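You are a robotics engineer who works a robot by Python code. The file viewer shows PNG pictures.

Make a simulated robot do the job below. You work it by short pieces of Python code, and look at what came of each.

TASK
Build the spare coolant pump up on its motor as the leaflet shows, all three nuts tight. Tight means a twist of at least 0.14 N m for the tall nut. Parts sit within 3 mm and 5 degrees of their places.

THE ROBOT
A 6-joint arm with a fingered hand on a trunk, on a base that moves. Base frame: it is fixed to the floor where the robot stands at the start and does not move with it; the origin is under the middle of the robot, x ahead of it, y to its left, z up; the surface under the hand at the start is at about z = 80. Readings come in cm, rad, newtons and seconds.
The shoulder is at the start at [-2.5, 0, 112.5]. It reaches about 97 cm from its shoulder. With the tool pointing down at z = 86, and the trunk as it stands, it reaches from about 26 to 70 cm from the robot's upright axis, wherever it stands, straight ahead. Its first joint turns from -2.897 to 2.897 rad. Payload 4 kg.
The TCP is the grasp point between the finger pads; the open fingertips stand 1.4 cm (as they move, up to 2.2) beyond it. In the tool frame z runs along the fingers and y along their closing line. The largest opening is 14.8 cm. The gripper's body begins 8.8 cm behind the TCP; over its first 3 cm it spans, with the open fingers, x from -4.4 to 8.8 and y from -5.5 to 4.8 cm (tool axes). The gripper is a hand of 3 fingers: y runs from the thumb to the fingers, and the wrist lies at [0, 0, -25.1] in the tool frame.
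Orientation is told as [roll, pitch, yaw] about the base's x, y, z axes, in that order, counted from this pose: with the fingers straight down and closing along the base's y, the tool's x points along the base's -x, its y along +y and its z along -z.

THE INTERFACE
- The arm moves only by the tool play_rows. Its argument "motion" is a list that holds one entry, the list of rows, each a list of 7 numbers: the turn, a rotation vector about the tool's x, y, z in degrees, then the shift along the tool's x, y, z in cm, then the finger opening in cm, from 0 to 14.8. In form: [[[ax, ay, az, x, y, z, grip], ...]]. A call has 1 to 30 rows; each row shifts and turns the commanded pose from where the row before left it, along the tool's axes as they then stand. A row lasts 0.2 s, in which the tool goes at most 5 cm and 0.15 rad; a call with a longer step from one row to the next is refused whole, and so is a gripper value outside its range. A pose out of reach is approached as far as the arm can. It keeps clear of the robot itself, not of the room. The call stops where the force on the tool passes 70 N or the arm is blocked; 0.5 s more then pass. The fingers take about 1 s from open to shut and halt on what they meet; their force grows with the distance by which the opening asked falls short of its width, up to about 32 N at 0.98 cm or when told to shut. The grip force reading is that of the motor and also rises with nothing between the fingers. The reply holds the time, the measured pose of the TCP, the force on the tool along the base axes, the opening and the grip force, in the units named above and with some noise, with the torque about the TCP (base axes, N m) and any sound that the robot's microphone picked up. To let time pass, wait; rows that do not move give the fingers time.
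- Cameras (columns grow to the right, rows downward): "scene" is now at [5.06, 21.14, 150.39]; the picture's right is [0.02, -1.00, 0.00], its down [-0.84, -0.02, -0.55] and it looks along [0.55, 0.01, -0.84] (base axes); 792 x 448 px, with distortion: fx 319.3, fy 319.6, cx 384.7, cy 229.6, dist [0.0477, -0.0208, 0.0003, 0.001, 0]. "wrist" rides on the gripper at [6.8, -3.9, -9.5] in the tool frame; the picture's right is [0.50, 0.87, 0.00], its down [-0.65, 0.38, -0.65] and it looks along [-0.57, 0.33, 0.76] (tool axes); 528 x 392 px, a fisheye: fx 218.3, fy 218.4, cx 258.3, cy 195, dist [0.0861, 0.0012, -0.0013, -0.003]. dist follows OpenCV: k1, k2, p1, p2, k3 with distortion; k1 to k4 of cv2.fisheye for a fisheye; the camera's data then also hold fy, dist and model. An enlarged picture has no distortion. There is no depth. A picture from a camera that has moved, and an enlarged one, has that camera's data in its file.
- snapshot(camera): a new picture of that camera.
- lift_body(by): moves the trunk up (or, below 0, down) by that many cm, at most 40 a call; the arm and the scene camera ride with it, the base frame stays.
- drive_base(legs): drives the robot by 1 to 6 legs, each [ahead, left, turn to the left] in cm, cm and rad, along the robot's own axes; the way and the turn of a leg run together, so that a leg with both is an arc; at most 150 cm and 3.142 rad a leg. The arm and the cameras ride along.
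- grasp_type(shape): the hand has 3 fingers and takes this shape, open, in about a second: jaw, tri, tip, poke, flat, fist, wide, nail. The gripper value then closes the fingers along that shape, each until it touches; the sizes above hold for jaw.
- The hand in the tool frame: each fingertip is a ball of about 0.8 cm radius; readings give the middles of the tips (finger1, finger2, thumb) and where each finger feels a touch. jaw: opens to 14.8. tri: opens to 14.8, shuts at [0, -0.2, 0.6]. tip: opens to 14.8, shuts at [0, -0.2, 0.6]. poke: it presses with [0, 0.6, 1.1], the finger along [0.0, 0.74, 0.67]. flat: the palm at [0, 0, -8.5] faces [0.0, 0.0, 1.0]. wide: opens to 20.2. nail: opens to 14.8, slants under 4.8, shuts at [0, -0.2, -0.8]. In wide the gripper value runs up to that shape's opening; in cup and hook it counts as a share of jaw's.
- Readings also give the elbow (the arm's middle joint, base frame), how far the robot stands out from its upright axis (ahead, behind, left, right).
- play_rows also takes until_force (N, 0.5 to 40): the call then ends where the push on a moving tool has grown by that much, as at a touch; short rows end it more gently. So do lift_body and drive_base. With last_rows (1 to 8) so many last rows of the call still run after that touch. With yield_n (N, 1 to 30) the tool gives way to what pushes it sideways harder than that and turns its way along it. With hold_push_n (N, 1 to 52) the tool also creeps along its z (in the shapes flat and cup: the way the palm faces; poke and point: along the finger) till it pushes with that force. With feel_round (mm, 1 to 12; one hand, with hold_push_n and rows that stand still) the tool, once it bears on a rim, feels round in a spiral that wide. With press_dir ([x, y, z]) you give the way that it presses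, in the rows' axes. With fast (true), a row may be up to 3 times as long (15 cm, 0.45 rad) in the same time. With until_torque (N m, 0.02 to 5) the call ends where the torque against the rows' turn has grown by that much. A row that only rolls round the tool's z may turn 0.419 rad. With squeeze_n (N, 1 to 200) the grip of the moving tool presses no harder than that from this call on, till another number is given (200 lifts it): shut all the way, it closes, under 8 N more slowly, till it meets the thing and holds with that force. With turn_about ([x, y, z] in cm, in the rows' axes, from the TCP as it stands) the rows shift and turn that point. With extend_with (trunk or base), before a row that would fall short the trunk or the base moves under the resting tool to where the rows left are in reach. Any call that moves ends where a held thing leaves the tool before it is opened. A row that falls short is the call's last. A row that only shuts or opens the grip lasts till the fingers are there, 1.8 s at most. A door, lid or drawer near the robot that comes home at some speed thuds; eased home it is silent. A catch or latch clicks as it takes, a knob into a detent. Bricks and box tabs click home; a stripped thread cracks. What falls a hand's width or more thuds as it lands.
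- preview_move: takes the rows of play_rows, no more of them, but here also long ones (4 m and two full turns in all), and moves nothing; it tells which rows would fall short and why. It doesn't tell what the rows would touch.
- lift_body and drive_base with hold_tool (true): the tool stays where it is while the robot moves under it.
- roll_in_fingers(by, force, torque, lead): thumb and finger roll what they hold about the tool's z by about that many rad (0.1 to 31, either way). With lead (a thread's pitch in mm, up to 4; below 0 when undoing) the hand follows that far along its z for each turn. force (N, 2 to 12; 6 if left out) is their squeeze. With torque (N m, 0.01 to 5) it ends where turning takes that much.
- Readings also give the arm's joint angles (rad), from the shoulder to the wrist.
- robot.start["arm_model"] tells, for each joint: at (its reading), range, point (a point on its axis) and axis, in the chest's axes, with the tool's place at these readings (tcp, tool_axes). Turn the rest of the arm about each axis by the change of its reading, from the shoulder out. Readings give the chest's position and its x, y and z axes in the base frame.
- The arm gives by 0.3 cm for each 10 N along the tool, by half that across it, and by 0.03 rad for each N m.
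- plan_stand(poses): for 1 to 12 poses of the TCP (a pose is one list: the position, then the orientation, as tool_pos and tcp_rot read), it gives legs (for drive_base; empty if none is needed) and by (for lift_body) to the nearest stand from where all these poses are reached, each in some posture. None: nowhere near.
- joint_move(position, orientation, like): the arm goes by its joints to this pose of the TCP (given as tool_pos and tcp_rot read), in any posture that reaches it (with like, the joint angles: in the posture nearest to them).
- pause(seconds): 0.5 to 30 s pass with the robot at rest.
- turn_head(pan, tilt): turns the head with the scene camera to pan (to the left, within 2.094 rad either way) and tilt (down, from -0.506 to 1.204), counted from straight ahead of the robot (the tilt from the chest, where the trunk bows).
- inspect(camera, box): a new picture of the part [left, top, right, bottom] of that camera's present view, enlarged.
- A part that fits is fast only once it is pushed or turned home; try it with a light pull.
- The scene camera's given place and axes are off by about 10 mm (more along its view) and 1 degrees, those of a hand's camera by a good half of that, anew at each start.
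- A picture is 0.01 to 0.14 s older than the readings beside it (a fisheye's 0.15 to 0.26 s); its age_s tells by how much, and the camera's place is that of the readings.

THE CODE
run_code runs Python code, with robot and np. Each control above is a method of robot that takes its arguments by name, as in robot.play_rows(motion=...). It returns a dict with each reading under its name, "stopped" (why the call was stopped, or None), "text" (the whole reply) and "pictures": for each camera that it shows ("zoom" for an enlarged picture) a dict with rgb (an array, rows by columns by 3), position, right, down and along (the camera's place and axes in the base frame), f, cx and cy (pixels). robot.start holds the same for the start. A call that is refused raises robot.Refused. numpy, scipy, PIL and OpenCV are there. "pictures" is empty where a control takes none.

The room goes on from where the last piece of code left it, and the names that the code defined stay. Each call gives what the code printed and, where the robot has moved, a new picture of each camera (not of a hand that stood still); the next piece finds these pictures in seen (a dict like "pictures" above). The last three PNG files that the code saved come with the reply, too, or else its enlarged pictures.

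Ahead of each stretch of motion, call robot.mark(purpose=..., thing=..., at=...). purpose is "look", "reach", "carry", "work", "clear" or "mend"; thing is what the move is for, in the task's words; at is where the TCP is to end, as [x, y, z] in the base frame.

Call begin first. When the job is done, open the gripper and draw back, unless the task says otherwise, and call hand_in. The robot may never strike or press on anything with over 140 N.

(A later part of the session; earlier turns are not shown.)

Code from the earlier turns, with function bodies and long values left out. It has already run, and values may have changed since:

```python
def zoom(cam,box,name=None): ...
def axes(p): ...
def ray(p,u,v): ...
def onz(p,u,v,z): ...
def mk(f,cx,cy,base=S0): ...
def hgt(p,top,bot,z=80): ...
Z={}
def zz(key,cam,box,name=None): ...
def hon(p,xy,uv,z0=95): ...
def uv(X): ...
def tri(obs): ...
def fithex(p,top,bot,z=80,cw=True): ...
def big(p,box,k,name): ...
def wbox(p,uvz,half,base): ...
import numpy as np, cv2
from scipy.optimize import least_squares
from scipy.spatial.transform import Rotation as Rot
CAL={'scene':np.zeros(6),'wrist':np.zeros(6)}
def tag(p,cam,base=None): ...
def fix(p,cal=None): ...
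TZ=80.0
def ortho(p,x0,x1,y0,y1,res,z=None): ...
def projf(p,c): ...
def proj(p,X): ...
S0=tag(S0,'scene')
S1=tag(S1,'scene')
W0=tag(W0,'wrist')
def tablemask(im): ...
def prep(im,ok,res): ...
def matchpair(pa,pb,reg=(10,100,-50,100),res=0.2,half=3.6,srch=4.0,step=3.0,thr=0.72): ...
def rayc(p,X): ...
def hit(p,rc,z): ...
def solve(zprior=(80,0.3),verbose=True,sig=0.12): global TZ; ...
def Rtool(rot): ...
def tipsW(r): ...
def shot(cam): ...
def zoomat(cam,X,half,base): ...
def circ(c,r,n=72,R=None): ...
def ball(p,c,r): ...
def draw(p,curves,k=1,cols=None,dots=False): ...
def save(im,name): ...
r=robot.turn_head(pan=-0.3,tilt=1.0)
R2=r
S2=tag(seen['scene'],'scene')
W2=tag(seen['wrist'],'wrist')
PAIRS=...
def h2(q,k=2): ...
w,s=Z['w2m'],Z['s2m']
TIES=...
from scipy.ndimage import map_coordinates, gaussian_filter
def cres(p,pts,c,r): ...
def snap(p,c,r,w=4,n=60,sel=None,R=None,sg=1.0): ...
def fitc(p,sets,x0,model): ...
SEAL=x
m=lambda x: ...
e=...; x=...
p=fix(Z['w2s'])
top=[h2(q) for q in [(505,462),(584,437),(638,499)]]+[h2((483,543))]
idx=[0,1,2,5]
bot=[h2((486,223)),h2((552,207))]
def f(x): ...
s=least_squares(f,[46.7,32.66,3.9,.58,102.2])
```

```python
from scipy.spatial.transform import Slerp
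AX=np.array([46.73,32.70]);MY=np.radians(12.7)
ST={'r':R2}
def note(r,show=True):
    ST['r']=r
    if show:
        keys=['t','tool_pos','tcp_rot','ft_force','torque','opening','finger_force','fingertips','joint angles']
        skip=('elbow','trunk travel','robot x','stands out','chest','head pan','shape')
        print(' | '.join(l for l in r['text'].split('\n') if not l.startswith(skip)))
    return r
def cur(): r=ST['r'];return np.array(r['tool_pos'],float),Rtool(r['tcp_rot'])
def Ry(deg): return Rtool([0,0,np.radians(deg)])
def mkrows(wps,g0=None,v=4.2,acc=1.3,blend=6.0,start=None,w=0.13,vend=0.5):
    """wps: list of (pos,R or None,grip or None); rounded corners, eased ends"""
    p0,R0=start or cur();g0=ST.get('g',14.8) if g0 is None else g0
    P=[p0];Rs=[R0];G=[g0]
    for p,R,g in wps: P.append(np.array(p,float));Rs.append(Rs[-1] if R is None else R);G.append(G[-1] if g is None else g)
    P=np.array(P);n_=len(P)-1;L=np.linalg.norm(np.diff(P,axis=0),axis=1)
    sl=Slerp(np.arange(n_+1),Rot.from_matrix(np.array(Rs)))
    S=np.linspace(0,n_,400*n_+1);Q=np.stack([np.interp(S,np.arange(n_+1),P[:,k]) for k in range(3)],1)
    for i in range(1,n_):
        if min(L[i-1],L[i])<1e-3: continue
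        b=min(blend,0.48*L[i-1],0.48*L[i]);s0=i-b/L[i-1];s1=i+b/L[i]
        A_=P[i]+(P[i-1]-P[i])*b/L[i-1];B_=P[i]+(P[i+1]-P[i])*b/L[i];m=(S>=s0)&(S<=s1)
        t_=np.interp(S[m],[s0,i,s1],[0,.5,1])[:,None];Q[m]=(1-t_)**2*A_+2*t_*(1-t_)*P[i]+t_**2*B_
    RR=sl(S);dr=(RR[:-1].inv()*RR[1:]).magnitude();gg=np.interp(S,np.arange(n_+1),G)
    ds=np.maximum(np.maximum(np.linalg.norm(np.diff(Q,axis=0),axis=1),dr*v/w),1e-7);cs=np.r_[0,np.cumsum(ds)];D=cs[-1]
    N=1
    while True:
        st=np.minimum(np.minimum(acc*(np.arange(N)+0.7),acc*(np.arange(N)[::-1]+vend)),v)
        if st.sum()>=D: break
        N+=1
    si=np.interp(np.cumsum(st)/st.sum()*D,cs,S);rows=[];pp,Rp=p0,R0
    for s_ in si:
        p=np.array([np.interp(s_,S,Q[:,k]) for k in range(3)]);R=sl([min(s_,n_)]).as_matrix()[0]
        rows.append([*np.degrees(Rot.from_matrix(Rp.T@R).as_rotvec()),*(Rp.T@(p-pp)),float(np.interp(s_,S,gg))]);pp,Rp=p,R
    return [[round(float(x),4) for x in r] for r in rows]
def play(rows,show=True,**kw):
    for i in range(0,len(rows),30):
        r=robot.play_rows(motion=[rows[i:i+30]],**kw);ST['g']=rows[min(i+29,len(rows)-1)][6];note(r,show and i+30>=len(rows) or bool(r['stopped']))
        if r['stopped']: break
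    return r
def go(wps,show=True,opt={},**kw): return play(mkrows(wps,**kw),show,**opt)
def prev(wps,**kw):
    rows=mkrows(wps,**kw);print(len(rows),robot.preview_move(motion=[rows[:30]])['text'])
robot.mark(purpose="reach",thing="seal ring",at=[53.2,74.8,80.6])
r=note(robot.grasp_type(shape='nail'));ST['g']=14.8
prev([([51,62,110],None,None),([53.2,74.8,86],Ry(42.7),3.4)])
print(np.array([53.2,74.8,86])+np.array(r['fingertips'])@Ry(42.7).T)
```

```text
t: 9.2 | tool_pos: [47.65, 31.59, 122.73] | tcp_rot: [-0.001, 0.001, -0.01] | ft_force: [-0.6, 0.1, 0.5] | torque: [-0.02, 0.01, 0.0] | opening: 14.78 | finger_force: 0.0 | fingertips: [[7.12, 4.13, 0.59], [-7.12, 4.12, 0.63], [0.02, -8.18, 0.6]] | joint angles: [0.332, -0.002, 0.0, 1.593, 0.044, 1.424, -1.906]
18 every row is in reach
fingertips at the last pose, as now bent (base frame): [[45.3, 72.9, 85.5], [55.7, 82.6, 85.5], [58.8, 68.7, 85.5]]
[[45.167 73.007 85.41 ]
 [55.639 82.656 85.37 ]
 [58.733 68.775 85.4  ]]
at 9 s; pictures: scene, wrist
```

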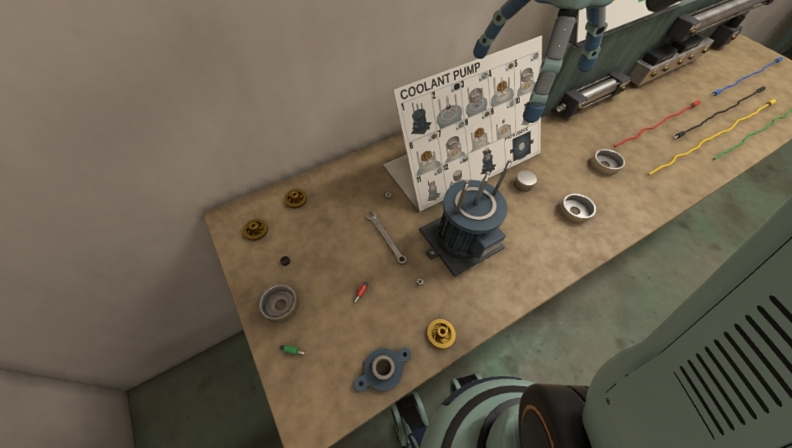

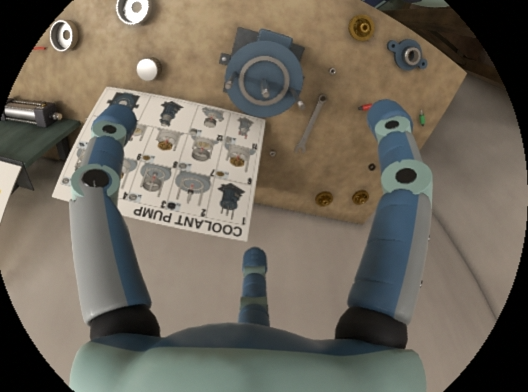

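```python
r=go([([51,62,110],None,8),([53.2,74.8,85],Ry(42.7),3.4)])
```

```text
t: 13.3 | tool_pos: [53.33, 74.57, 85.03] | tcp_rot: [0.0, -0.005, 0.742] | ft_force: [0.3, 0.2, 0.4] | torque: [0.02, 0.0, -0.01] | opening: 3.39 | finger_force: 0.0 | fingertips: [[1.95, 1.24, -0.9], [-2.01, 1.25, -0.83], [0.04, -2.41, -0.84]] | joint angles: [-0.583, 0.74, 0.0, 1.595, -0.11, 0.693, -1.662] | joints allow a turn about the tool's z of: [4.538, -1.222]
at 13 s; pictures: scene, wrist
```

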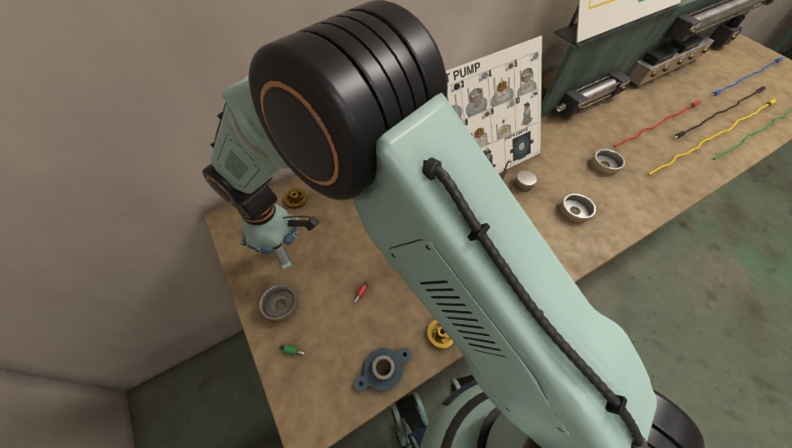

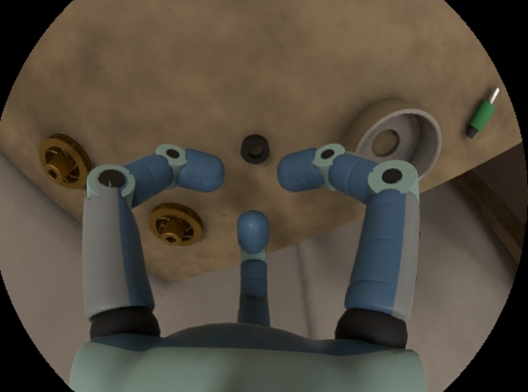

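```python
R3=r
S3=tag(seen['scene'],'scene');W3=tag(seen['wrist'],'wrist')
print(W3['position'],r['chest position'])
Z['w3']=zoomat('wrist',[53.2,74.8,80.6],40,W3)
PAIRS+=[matchpair(S2,W3,reg=(25,75,45,95),res=0.12,half=2.6,srch=1.2,step=1.6,thr=0.65)]
p=fix(Z['w3'])
ms=lambda x:[([x[0],x[1],TZ+.8],1.09),([x[0],x[1],TZ+.8],.635),([x[0],x[1],TZ],1.09)]
save(draw(p,[circ(*c) for c in ms(SEAL)],k=2),'z1.png')
solve()
```

```text
[51.03 66.94 94.44] [3.52, 44.39, 112.88]
scene [-0.382  0.334  1.589] [-0.845  0.389 -0.544] sd [0.059 0.105 0.105] [0.048 0.031 0.019]
wrist [ 0.451  0.715 -0.73 ] [ 0.263 -0.075  0.587] sd [0.035 0.078 0.129] [0.046 0.025 0.027]
TZ 80.26184966546737 0.15623388200841798
147 med err 0.045 mean [0.012 0.017]
150 med err 0.096 mean [-0.026  0.036]
276 med err 0.057 mean [-0.007  0.015]
140 med err 0.093 mean [0.016 0.043]
36 med err 0.103 mean [ 0.021 -0.007]
110 med err 0.063 mean [-0.002  0.022]
128 med err 0.096 mean [-0.004  0.02 ]
tie (array([ 46.78 ,  32.649, 104.292]), [0.08, 0.03, 0.06])
tie (array([ 45.633,  37.5  , 104.877]), [0.07, 0.01, 0.06])
tie (array([ 47.842,  27.791, 104.935]), [0.04, 0.04])
tie (array([45.633, 37.542, 94.882]), [0.16, 0.06, 0.12])
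tie (array([47.899, 27.738, 94.775]), [0.13, 0.07, 0.09])
tie (array([48.79 , 24.148, 81.085]), [0.06, 0.06])
at 13 s; pictures: z1.png
```

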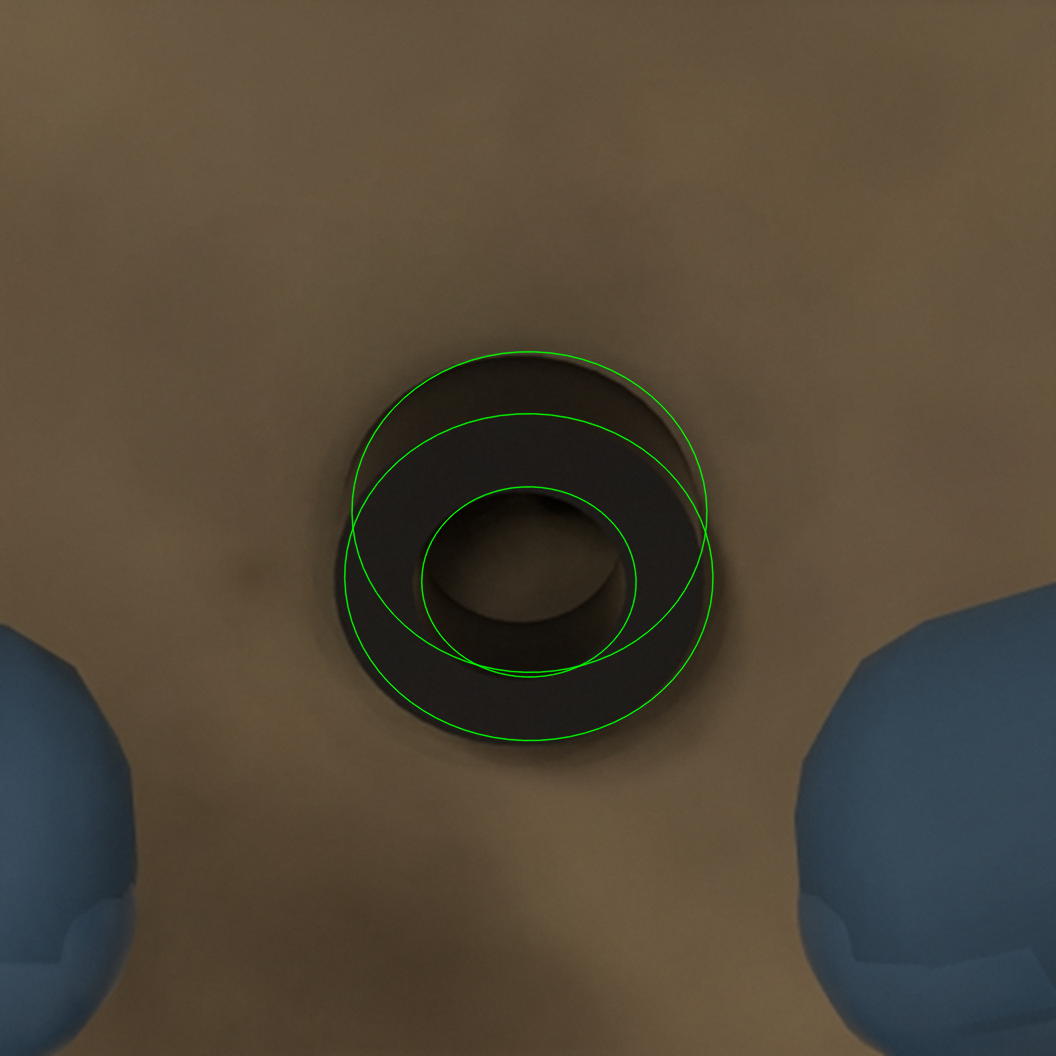

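```python
p=fix(Z['w3'])
x,e=fitc(p,[[h2(q) for q in [(335,578),(520,745),(703,585),(400,700)]],[h2(q) for q in [(412,585),(520,491),(627,585),(520,680)]],[h2((520,356))]],SEAL[:2],ms);print(x,e)
robot.mark(purpose="reach",thing="seal ring",at=[x[0],x[1],80.3])
r=go([([x[0],x[1],TZ+0.6],Ry(42.7),3.4)],v=2.0,acc=0.9)
r=play([[0,0,0,0,0,0.25,3.4]]*5,until_force=3)
```

```text
[53.307 74.859] 0.2588651565159604
t: 14.6 | tool_pos: [53.2, 75.05, 80.83] | tcp_rot: [-0.001, 0.004, 0.743] | ft_force: [1.1, -0.3, -0.8] | torque: [0.02, -0.01, 0.01] | opening: 3.36 | finger_force: 0.0 | fingertips: [[2.19, 1.34, -0.74], [-2.21, 1.24, -0.83], [0.05, -2.45, -0.83]] | joint angles: [-0.586, 0.827, 0.0, 1.571, -0.127, 0.641, -1.641] | joints allow a turn about the tool's z of: [4.538, -1.222]
t: 16.3 | tool_pos: [53.29, 74.98, 80.01] | tcp_rot: [-0.001, 0.002, 0.743] | ft_force: [-0.3, 0.5, 1.9] | torque: [0.05, 0.0, -0.01] | opening: 3.38 | finger_force: 0.0 | fingertips: [[2.3, 1.18, -0.73], [-2.1, 1.18, -0.75], [0.02, -2.54, -0.86]] | touch: [-, [-1.62, 1.06, 0.0], -] | joint angles: [-0.585, 0.846, 0.0, 1.562, -0.129, 0.628, -1.641] | joints allow a turn about the tool's z of: [4.538, -1.222] | stopped in row 5: the force on the tool changed by as much as was asked; the commanded pose now lies on the row's line, as far along as the tool got
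at 16 s; pictures: scene, wrist
```

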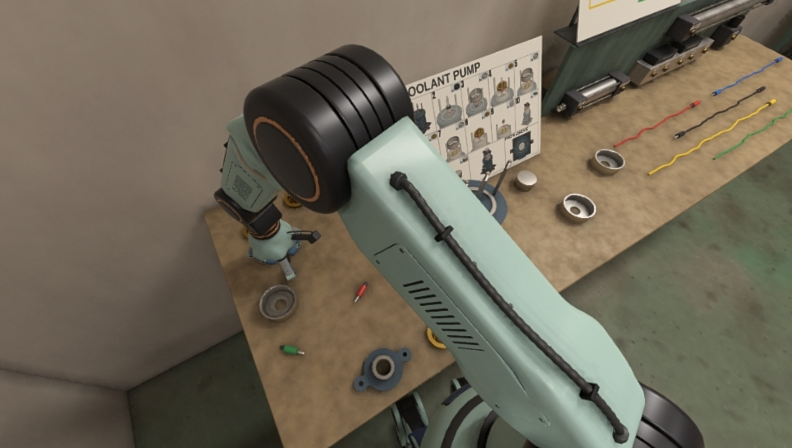

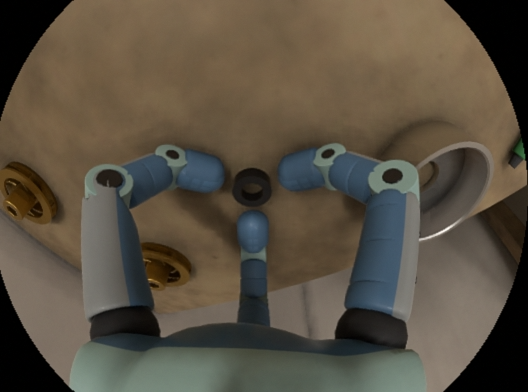

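```python
W4=tag(seen['wrist'],'wrist');R4=r
r=play([[0,0,0,0,0,0,0]],squeeze_n=5,hold_push_n=3)
robot.mark(purpose="carry",thing="seal ring",at=[46.75,32.65,106.5])
r=play([[0,0,0,0,0,-0.8,0]]*4)
W5=tag(shot('wrist'),'wrist');R5=r
Z['w5']=zoomat('wrist',r['tool_pos'],45,W5);save(cv2.resize(Z['w5']['rgb'],None,fx=2,fy=2,interpolation=cv2.INTER_CUBIC),'z1.png')
```

```text
t: 18.0 | tool_pos: [53.29, 75.06, 79.86] | tcp_rot: [-0.001, 0.002, 0.743] | ft_force: [-0.4, -0.4, 2.2] | torque: [0.01, -0.01, 0.0] | opening: 1.89 | finger_force: 5.1 | fingertips: [[1.4, 0.75, -0.81], [-1.37, 0.76, -0.85], [0.01, -1.68, -0.9]] | touch: [[1.15, 0.53, -0.69], [-0.92, 0.59, -0.72], [0.03, -1.26, -0.71]] | joint angles: [-0.585, 0.848, 0.0, 1.56, -0.129, 0.627, -1.639] | joints allow a turn about the tool's z of: [4.538, -1.222]
t: 19.2 | tool_pos: [53.37, 75.07, 82.86] | tcp_rot: [-0.001, 0.004, 0.743] | ft_force: [0.2, 0.1, -0.6] | torque: [-0.03, 0.01, 0.02] | opening: 1.86 | finger_force: 5.0 | fingertips: [[1.47, 0.83, -0.83], [-1.37, 0.76, -0.85], [0.03, -1.67, -0.76]] | touch: [[0.95, 0.47, -0.82], [-0.91, 0.55, -0.91], [-0.01, -1.05, -0.87]] | joint angles: [-0.588, 0.792, 0.0, 1.571, -0.122, 0.672, -1.644] | joints allow a turn about the tool's z of: [4.538, -1.222]
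at 19 s; pictures: scene, wrist, z1.png
```

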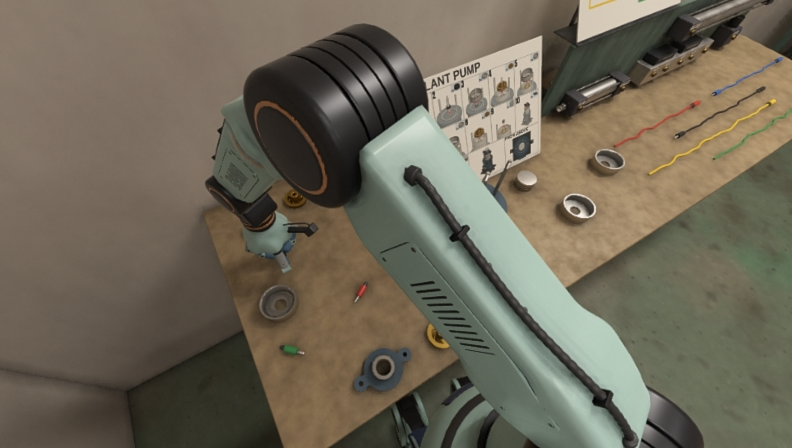

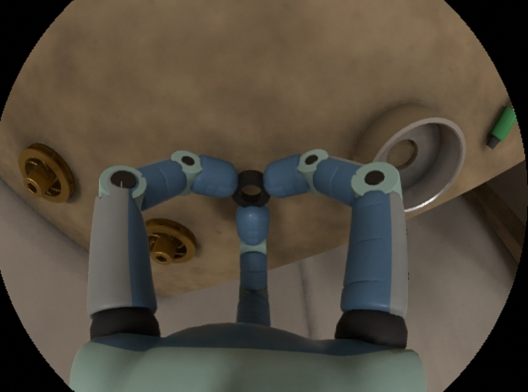

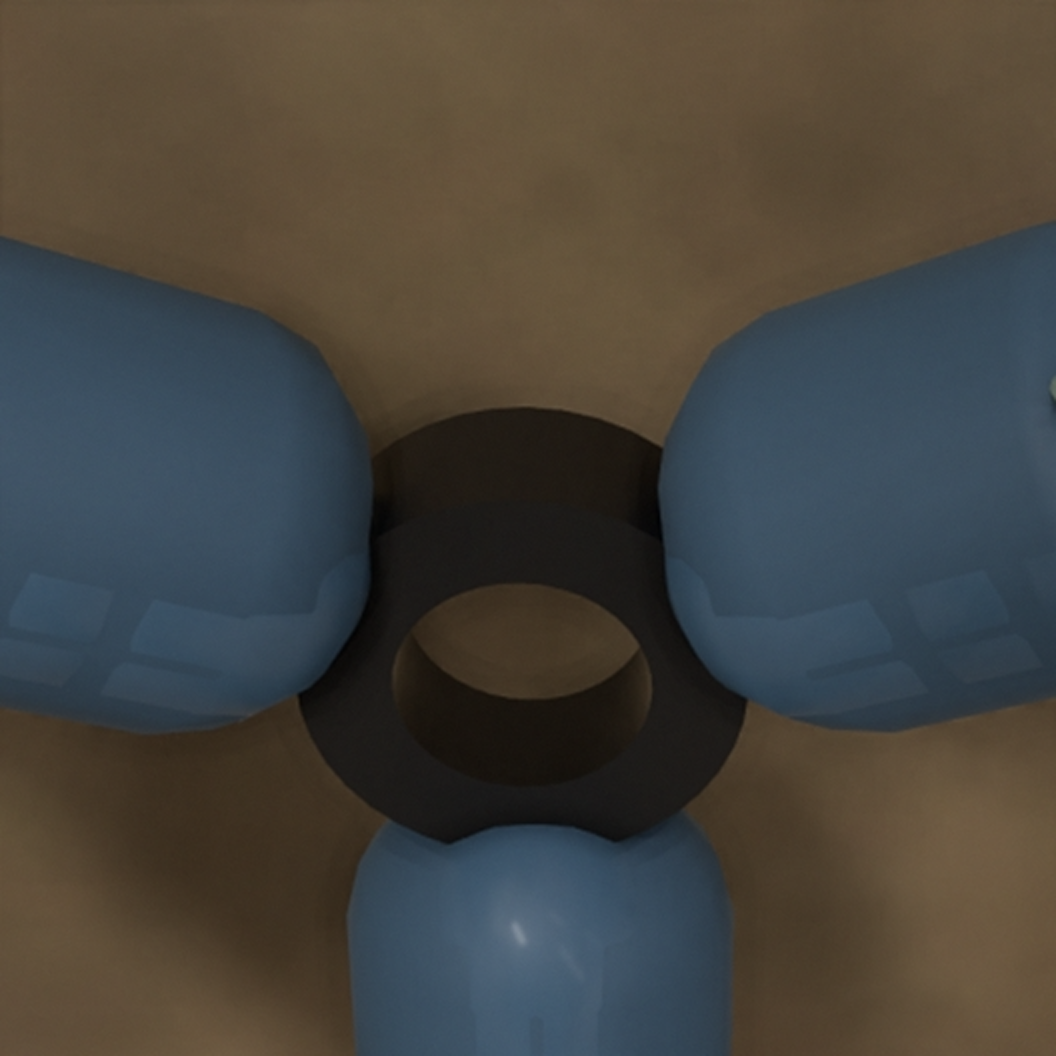

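```python
PAIRS+=[matchpair(S2,W5,reg=(25,75,45,95),res=0.12,half=2.6,srch=1.2,step=1.6,thr=0.65)]
solve(zprior=(80.0,0.04),verbose=False);print(CAL,TZ)
p=fix(Z['w5'])
mh=lambda x:[([x[0],x[1],x[2]+.8],1.09),([x[0],x[1],x[2]+.8],.635),([x[0],x[1],x[2]],1.09),([x[0],x[1],x[2]],.635)]
x,e=fitc(p,[[h2(q) for q in [(300,700),(745,705),(385,815),(680,808),(520,502)]],[h2(q) for q in [(392,690),(522,582),(652,690),(522,786)]],[h2(q) for q in [(522,406),(380,455),(655,447)]],[h2(q) for q in [(522,699),(440,672),(610,672)]]],[53.3,75,83],mh)
def intool(X,r): return Rtool(r['tcp_rot']).T@(np.array(X)-r['tool_pos'])
HELD=intool(x,R5);print(x,e,HELD)
save(draw(p,[circ(*c) for c in mh(x)],k=2),'z1.png')
TP=[tri([(fix(p_),q) for p_,q in o])[0] for o,_ in TIES];print(np.array(TP))
AX=(TP[0][:2]*2+TP[1][:2]+TP[2][:2])/4;print(AX)
tgt=np.r_[AX,106.3]-Ry(42.7)@HELD
r=go([([53,73,100],None,None),([49,45,111],None,None),([tgt[0],tgt[1]+1,110],None,None),(tgt,Ry(42.7),None)])
```

```text
{'scene': array([-0.402,  0.532,  1.76 , -0.015,  0.007, -0.009]), 'wrist': array([ 0.506,  0.483, -0.511,  0.004, -0.001,  0.011])} 80.01724461372363
[53.332 75.089 82.935] 0.8959393280906555 [ 0.015  0.04  -0.075]
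[[ 46.729  32.69  104.026]
 [ 45.584  37.54  104.61 ]
 [ 47.782  27.842 104.679]
 [ 45.586  37.588  94.612]
 [ 47.85   27.786  94.506]
 [ 48.751  24.203  80.791]]
[46.706 32.69 ]
t: 23.3 | tool_pos: [46.79, 32.5, 106.24] | tcp_rot: [0.0, 0.004, 0.752] | ft_force: [0.8, 0.3, -0.6] | torque: [-0.02, 0.0, -0.01] | opening: 1.86 | finger_force: 5.1 | fingertips: [[1.47, 0.83, -0.83], [-1.37, 0.76, -0.85], [0.01, -1.74, -0.87]] | touch: [[0.93, 0.42, -0.77], [-0.83, 0.46, -0.85], [-0.04, -1.17, -0.97]] | joint angles: [0.295, 0.089, 0.0, 1.97, 0.044, 0.956, -2.651] | joints allow a turn about the tool's z of: [5.585, -0.349]
at 23 s; pictures: scene, wrist, z1.png
```

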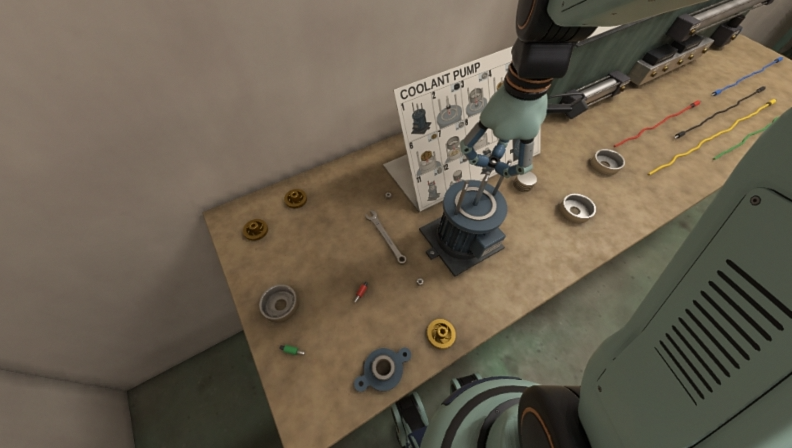

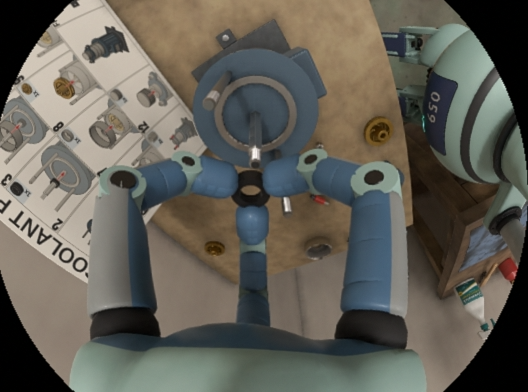

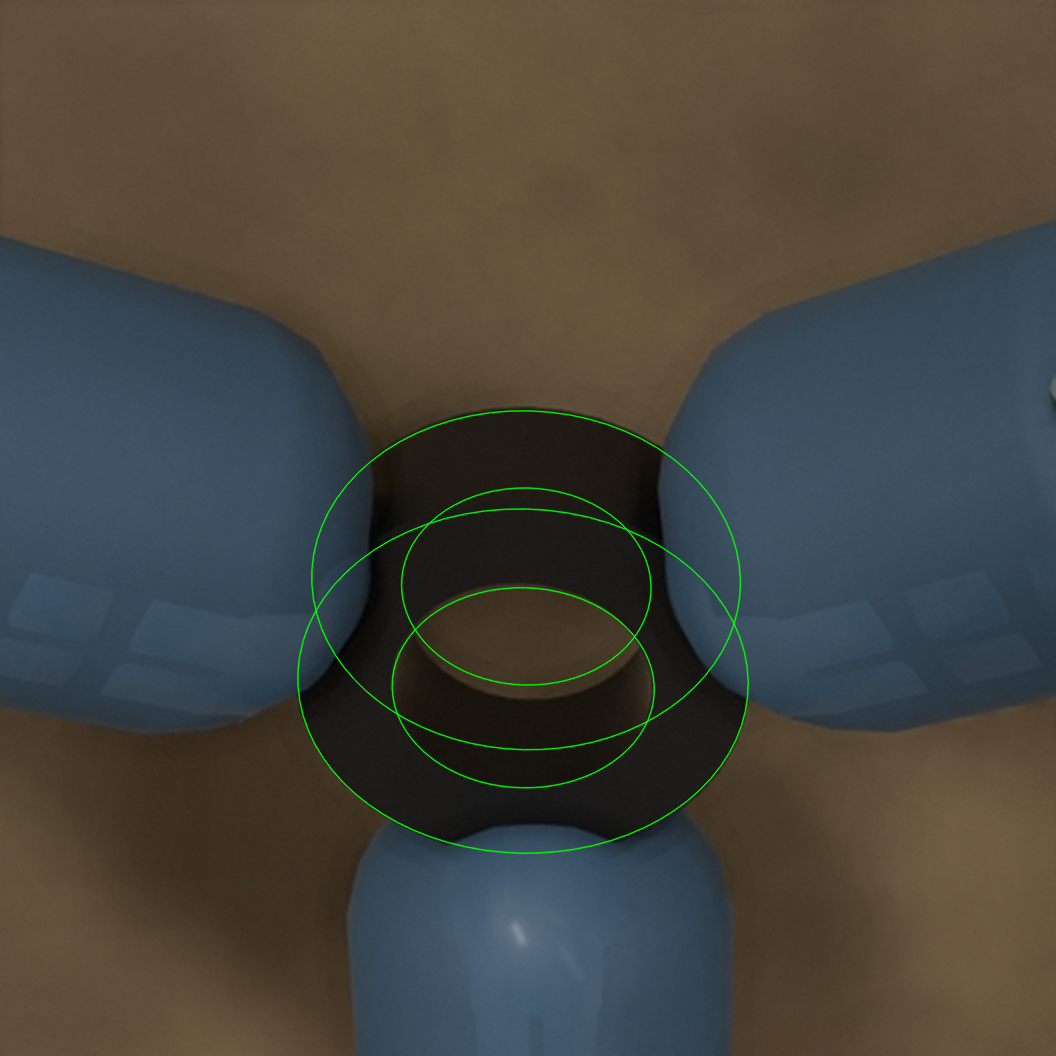

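```python
R6=r
S6=tag(seen['scene'],'scene');W6=tag(seen['wrist'],'wrist')
def motor_curves(ax=None):
    ax=AX if ax is None else ax;d=np.array([-np.sin(MY),np.cos(MY)])*4.98
    return [circ([*ax,ZS],0.29),circ([*(ax+d),ZR],0.29),circ([*(ax-d),ZR],0.29),circ([*ax,ZF+.3],4.2),circ([*ax,ZF+.3],3.43)]
ZS,ZR,ZF=104.03,104.64,94.55
Xh=np.array(r['tool_pos'])+Rtool(r['tcp_rot'])@HELD
Z['w6']=zoomat('wrist',[*AX,103],62,W6);Z['s6']=zoomat('scene',[*AX,105],14,S6)
save(draw(fix(Z['w6']),motor_curves()+[circ(*c) for c in mh(Xh)[:2]],k=2),'z1.png')
save(draw(fix(Z['s6']),motor_curves()+[circ(*c) for c in mh(Xh)[:3]],k=2),'z2.png')
print(Xh)
```

```text
[ 46.752  32.519 106.315]
at 23 s; pictures: z1.png, z2.png
```

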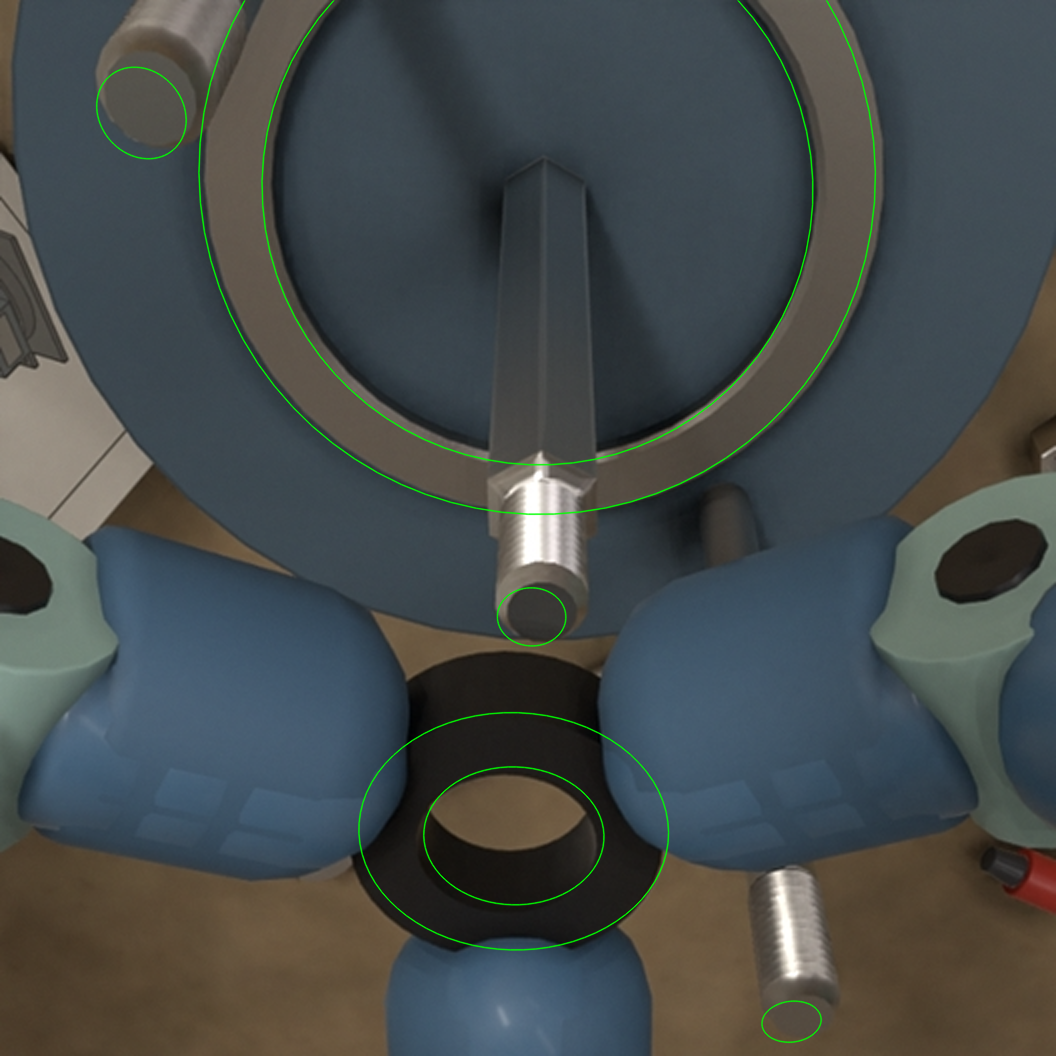

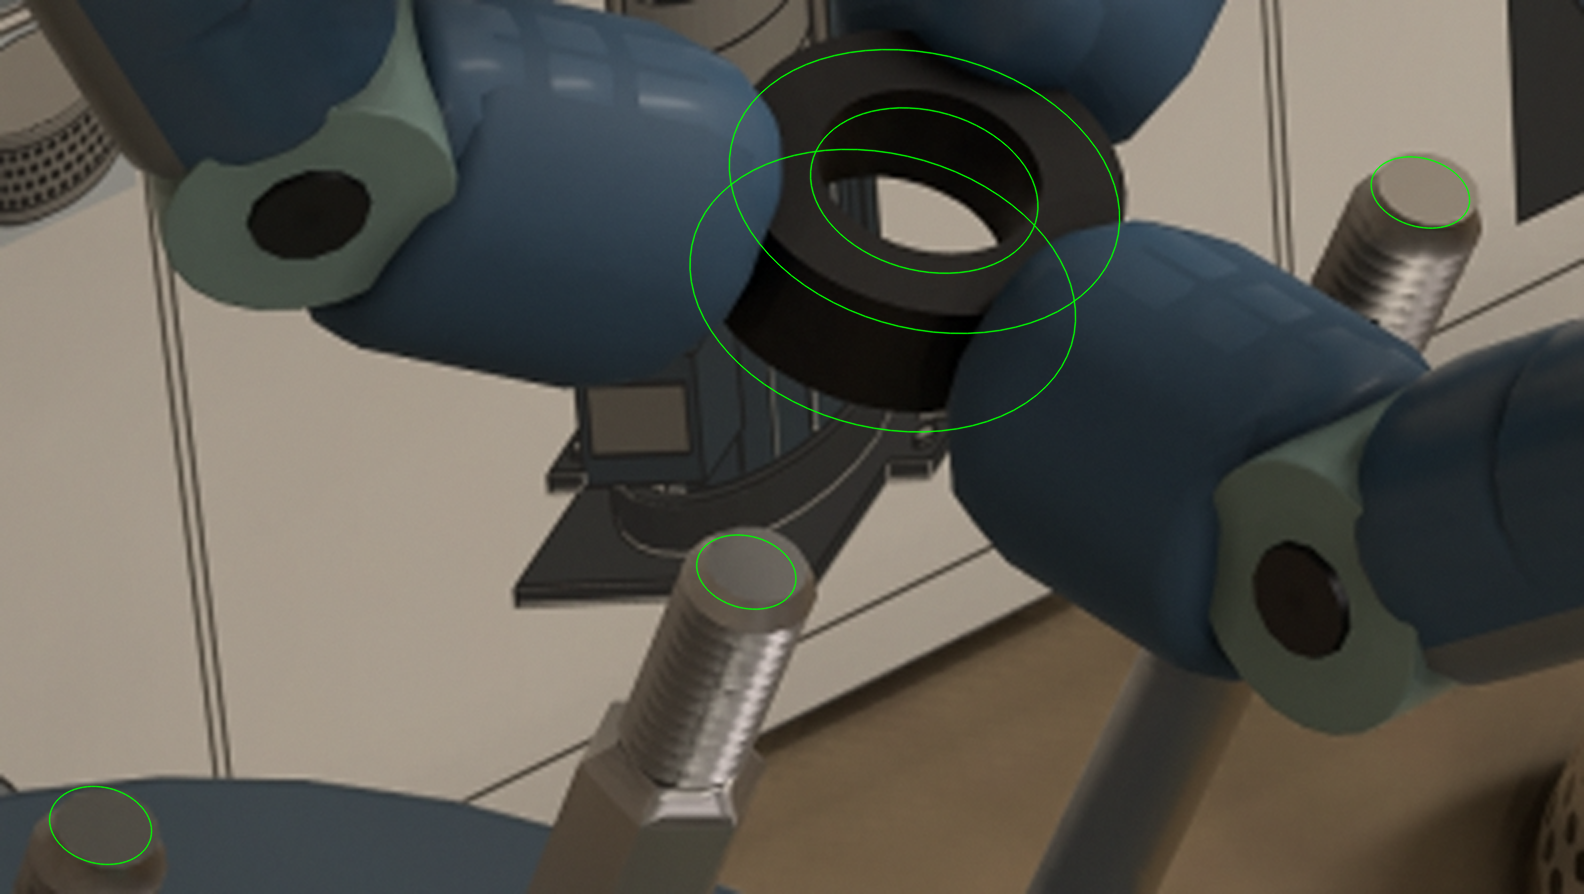

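```python
w,s=fix(Z['w6']),fix(Z['s6'])
a=tri([(w,h2((509.5,841))),(s,h2((929,172)))]);b=tri([(w,h2((541,611))),(s,h2((752,566)))])
c=tri([(w,h2((151,99))),(s,h2((1425,188)))]);d=tri([(w,h2((798,1019))),(s,h2((101,822)))])
print(a,b,c,d,sep='\n');print('shaft - seal',b[0]-a[0],'seal in tool',intool(a[0],R6))
```

```text
(array([ 46.782,  32.487, 107.195]), [0.02, 0.02])
(array([ 46.645,  32.662, 104.075]), [0.05, 0.05])
(array([ 47.747,  27.793, 104.654]), [0.06, 0.06])
(array([ 45.57 ,  37.544, 104.66 ]), [0.04, 0.04])
shaft - seal [-0.137  0.176 -3.119] seal in tool [ 0.018 -0.004 -0.955]
at 23 s; pictures: none, as the robot has not moved
```

```python
def rel(d,R=None,**kw):
    p,R0=cur();return go([(p+np.array(d),R,None)],**kw)
p0,_=cur()
robot.mark(purpose="carry",thing="seal ring",at=[46.66,32.67,96.5])
r=go([(p0+[-0.137,0.176,-1.2],Ry(42.7),None),(p0+[-0.137,0.176,-3.1],Ry(42.7),None)],v=0.7,acc=0.5,blend=0.3,opt=dict(until_force=3))
def views(X,hw=50,hs=14):
    W=shot('wrist');S=shot('scene');return fix(zoomat('wrist',X,hw,W)),fix(zoomat('scene',X,hs,S))
def up(im,k=2): return cv2.resize(im,None,fx=k,fy=k,interpolation=cv2.INTER_CUBIC)
w,s=views([*AX,103.8]);save(up(w['rgb']),'z1.png');save(up(s['rgb']),'z2.png')
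```

```text
t: 25.0 | tool_pos: [46.84, 32.75, 103.1] | tcp_rot: [0.003, -0.004, 0.743] | ft_force: [0.6, 0.3, -1.0] | torque: [-0.03, -0.03, -0.03] | opening: 1.86 | finger_force: 5.2 | fingertips: [[1.47, 0.83, -0.83], [-1.37, 0.76, -0.85], [0.01, -1.74, -0.87]] | touch: [[0.94, 0.54, -0.87], [-0.95, 0.48, -0.83], [-0.03, -1.09, -0.88]] | joint angles: [0.288, 0.129, 0.0, 2.016, 0.058, 0.869, -2.648] | joints allow a turn about the tool's z of: [5.585, -0.349]
at 25 s; pictures: scene, wrist, z1.png, z2.png
```

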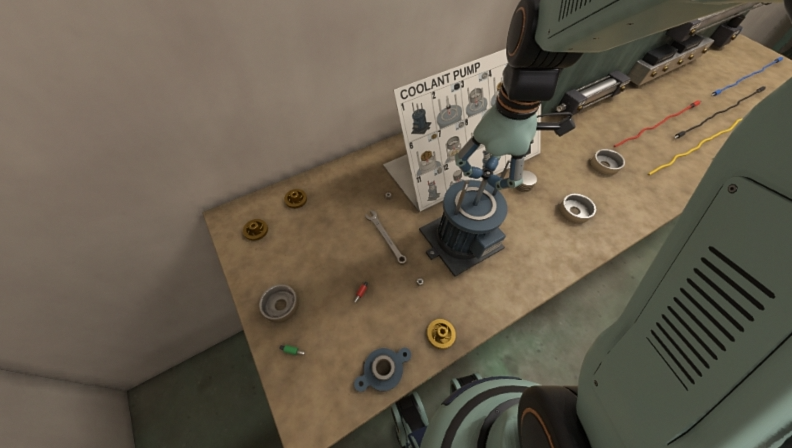

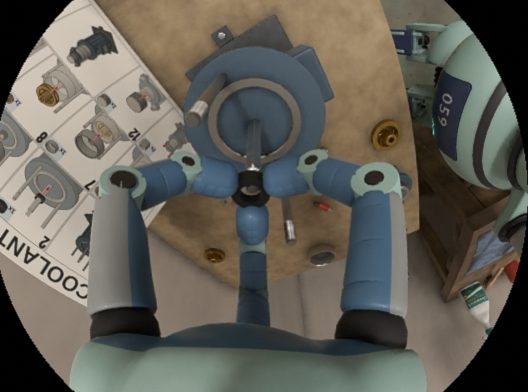

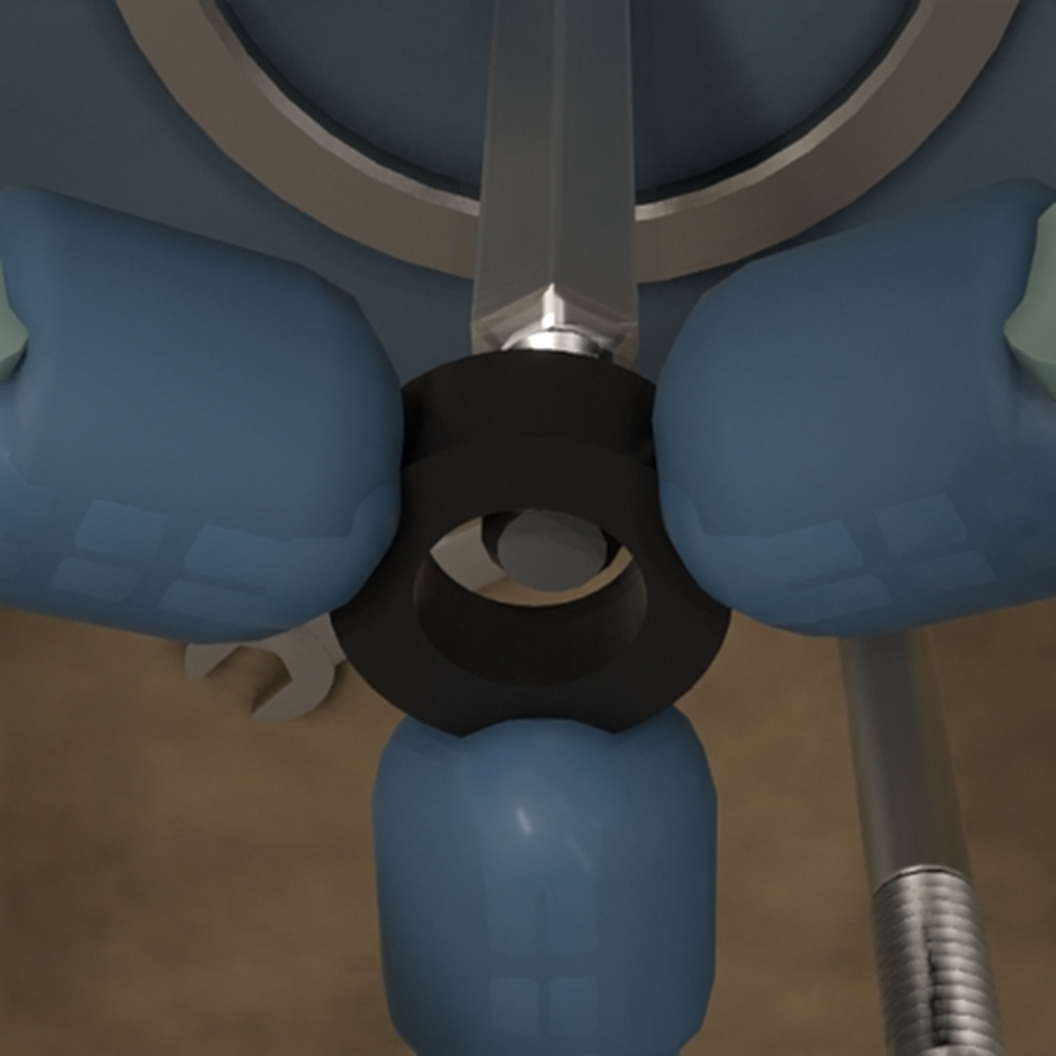

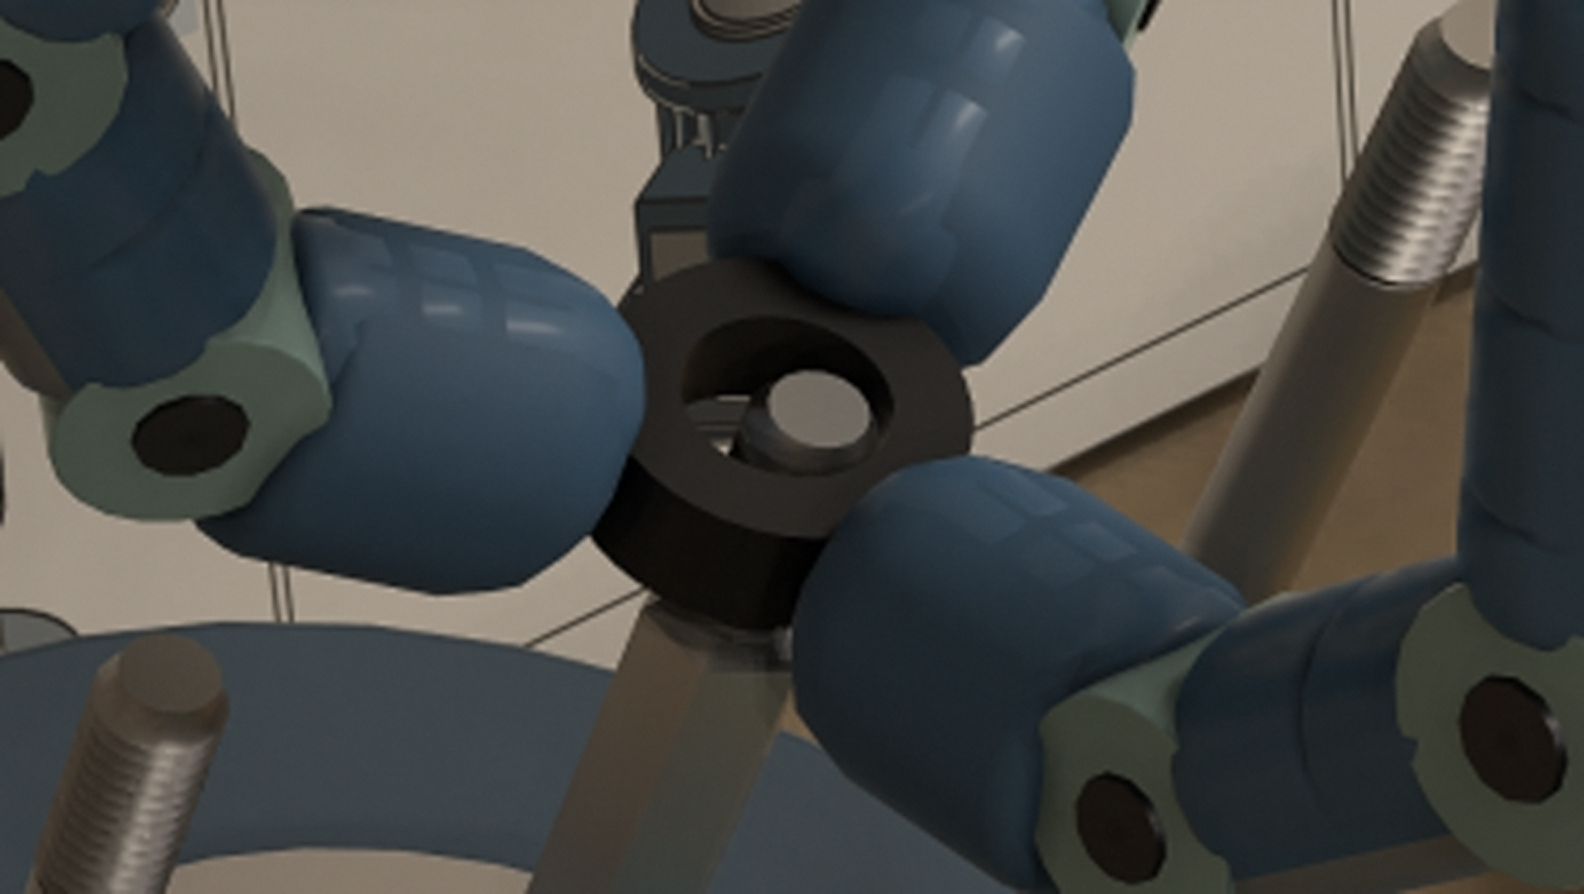

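```python
a=tri([(w,h2((531,598))),(s,h2((787,397)))]);b=tri([(w,h2((552,549))),(s,h2((819,409)))]);d=b[0]-a[0];print(a,b,d)
p0,_=cur()
r=go([(p0+[d[0],d[1],-0.4],None,None),(np.r_[p0[:2]+d[:2],96.6],None,None)],v=0.5,acc=0.3,blend=0.2,opt=dict(until_force=4))
w,s=views(r['tool_pos']);save(up(w['rgb']),'z1.png');save(up(s['rgb']),'z2.png')
```

```text
(array([ 46.76 ,  32.841, 104.178]), [0.01, 0.01]) (array([ 46.617,  32.648, 104.094]), [0.06, 0.06]) [-0.143 -0.193 -0.083]
t: 28.3 | tool_pos: [46.62, 32.6, 96.78] | tcp_rot: [0.001, -0.004, 0.743] | ft_force: [-1.3, 1.3, 0.4] | torque: [0.0, 0.01, 0.02] | opening: 1.81 | finger_force: 5.1 | fingertips: [[1.47, 0.83, -0.83], [-1.4, 0.78, -0.78], [0.01, -1.74, -0.87]] | touch: [[0.89, 0.45, -0.83], [-0.9, 0.55, -0.79], [0.02, -1.12, -0.88]] | joint angles: [0.288, 0.241, 0.0, 2.08, 0.068, 0.693, -2.662] | joints allow a turn about the tool's z of: [5.585, -0.349]
at 28 s; pictures: scene, wrist, z1.png, z2.png
```

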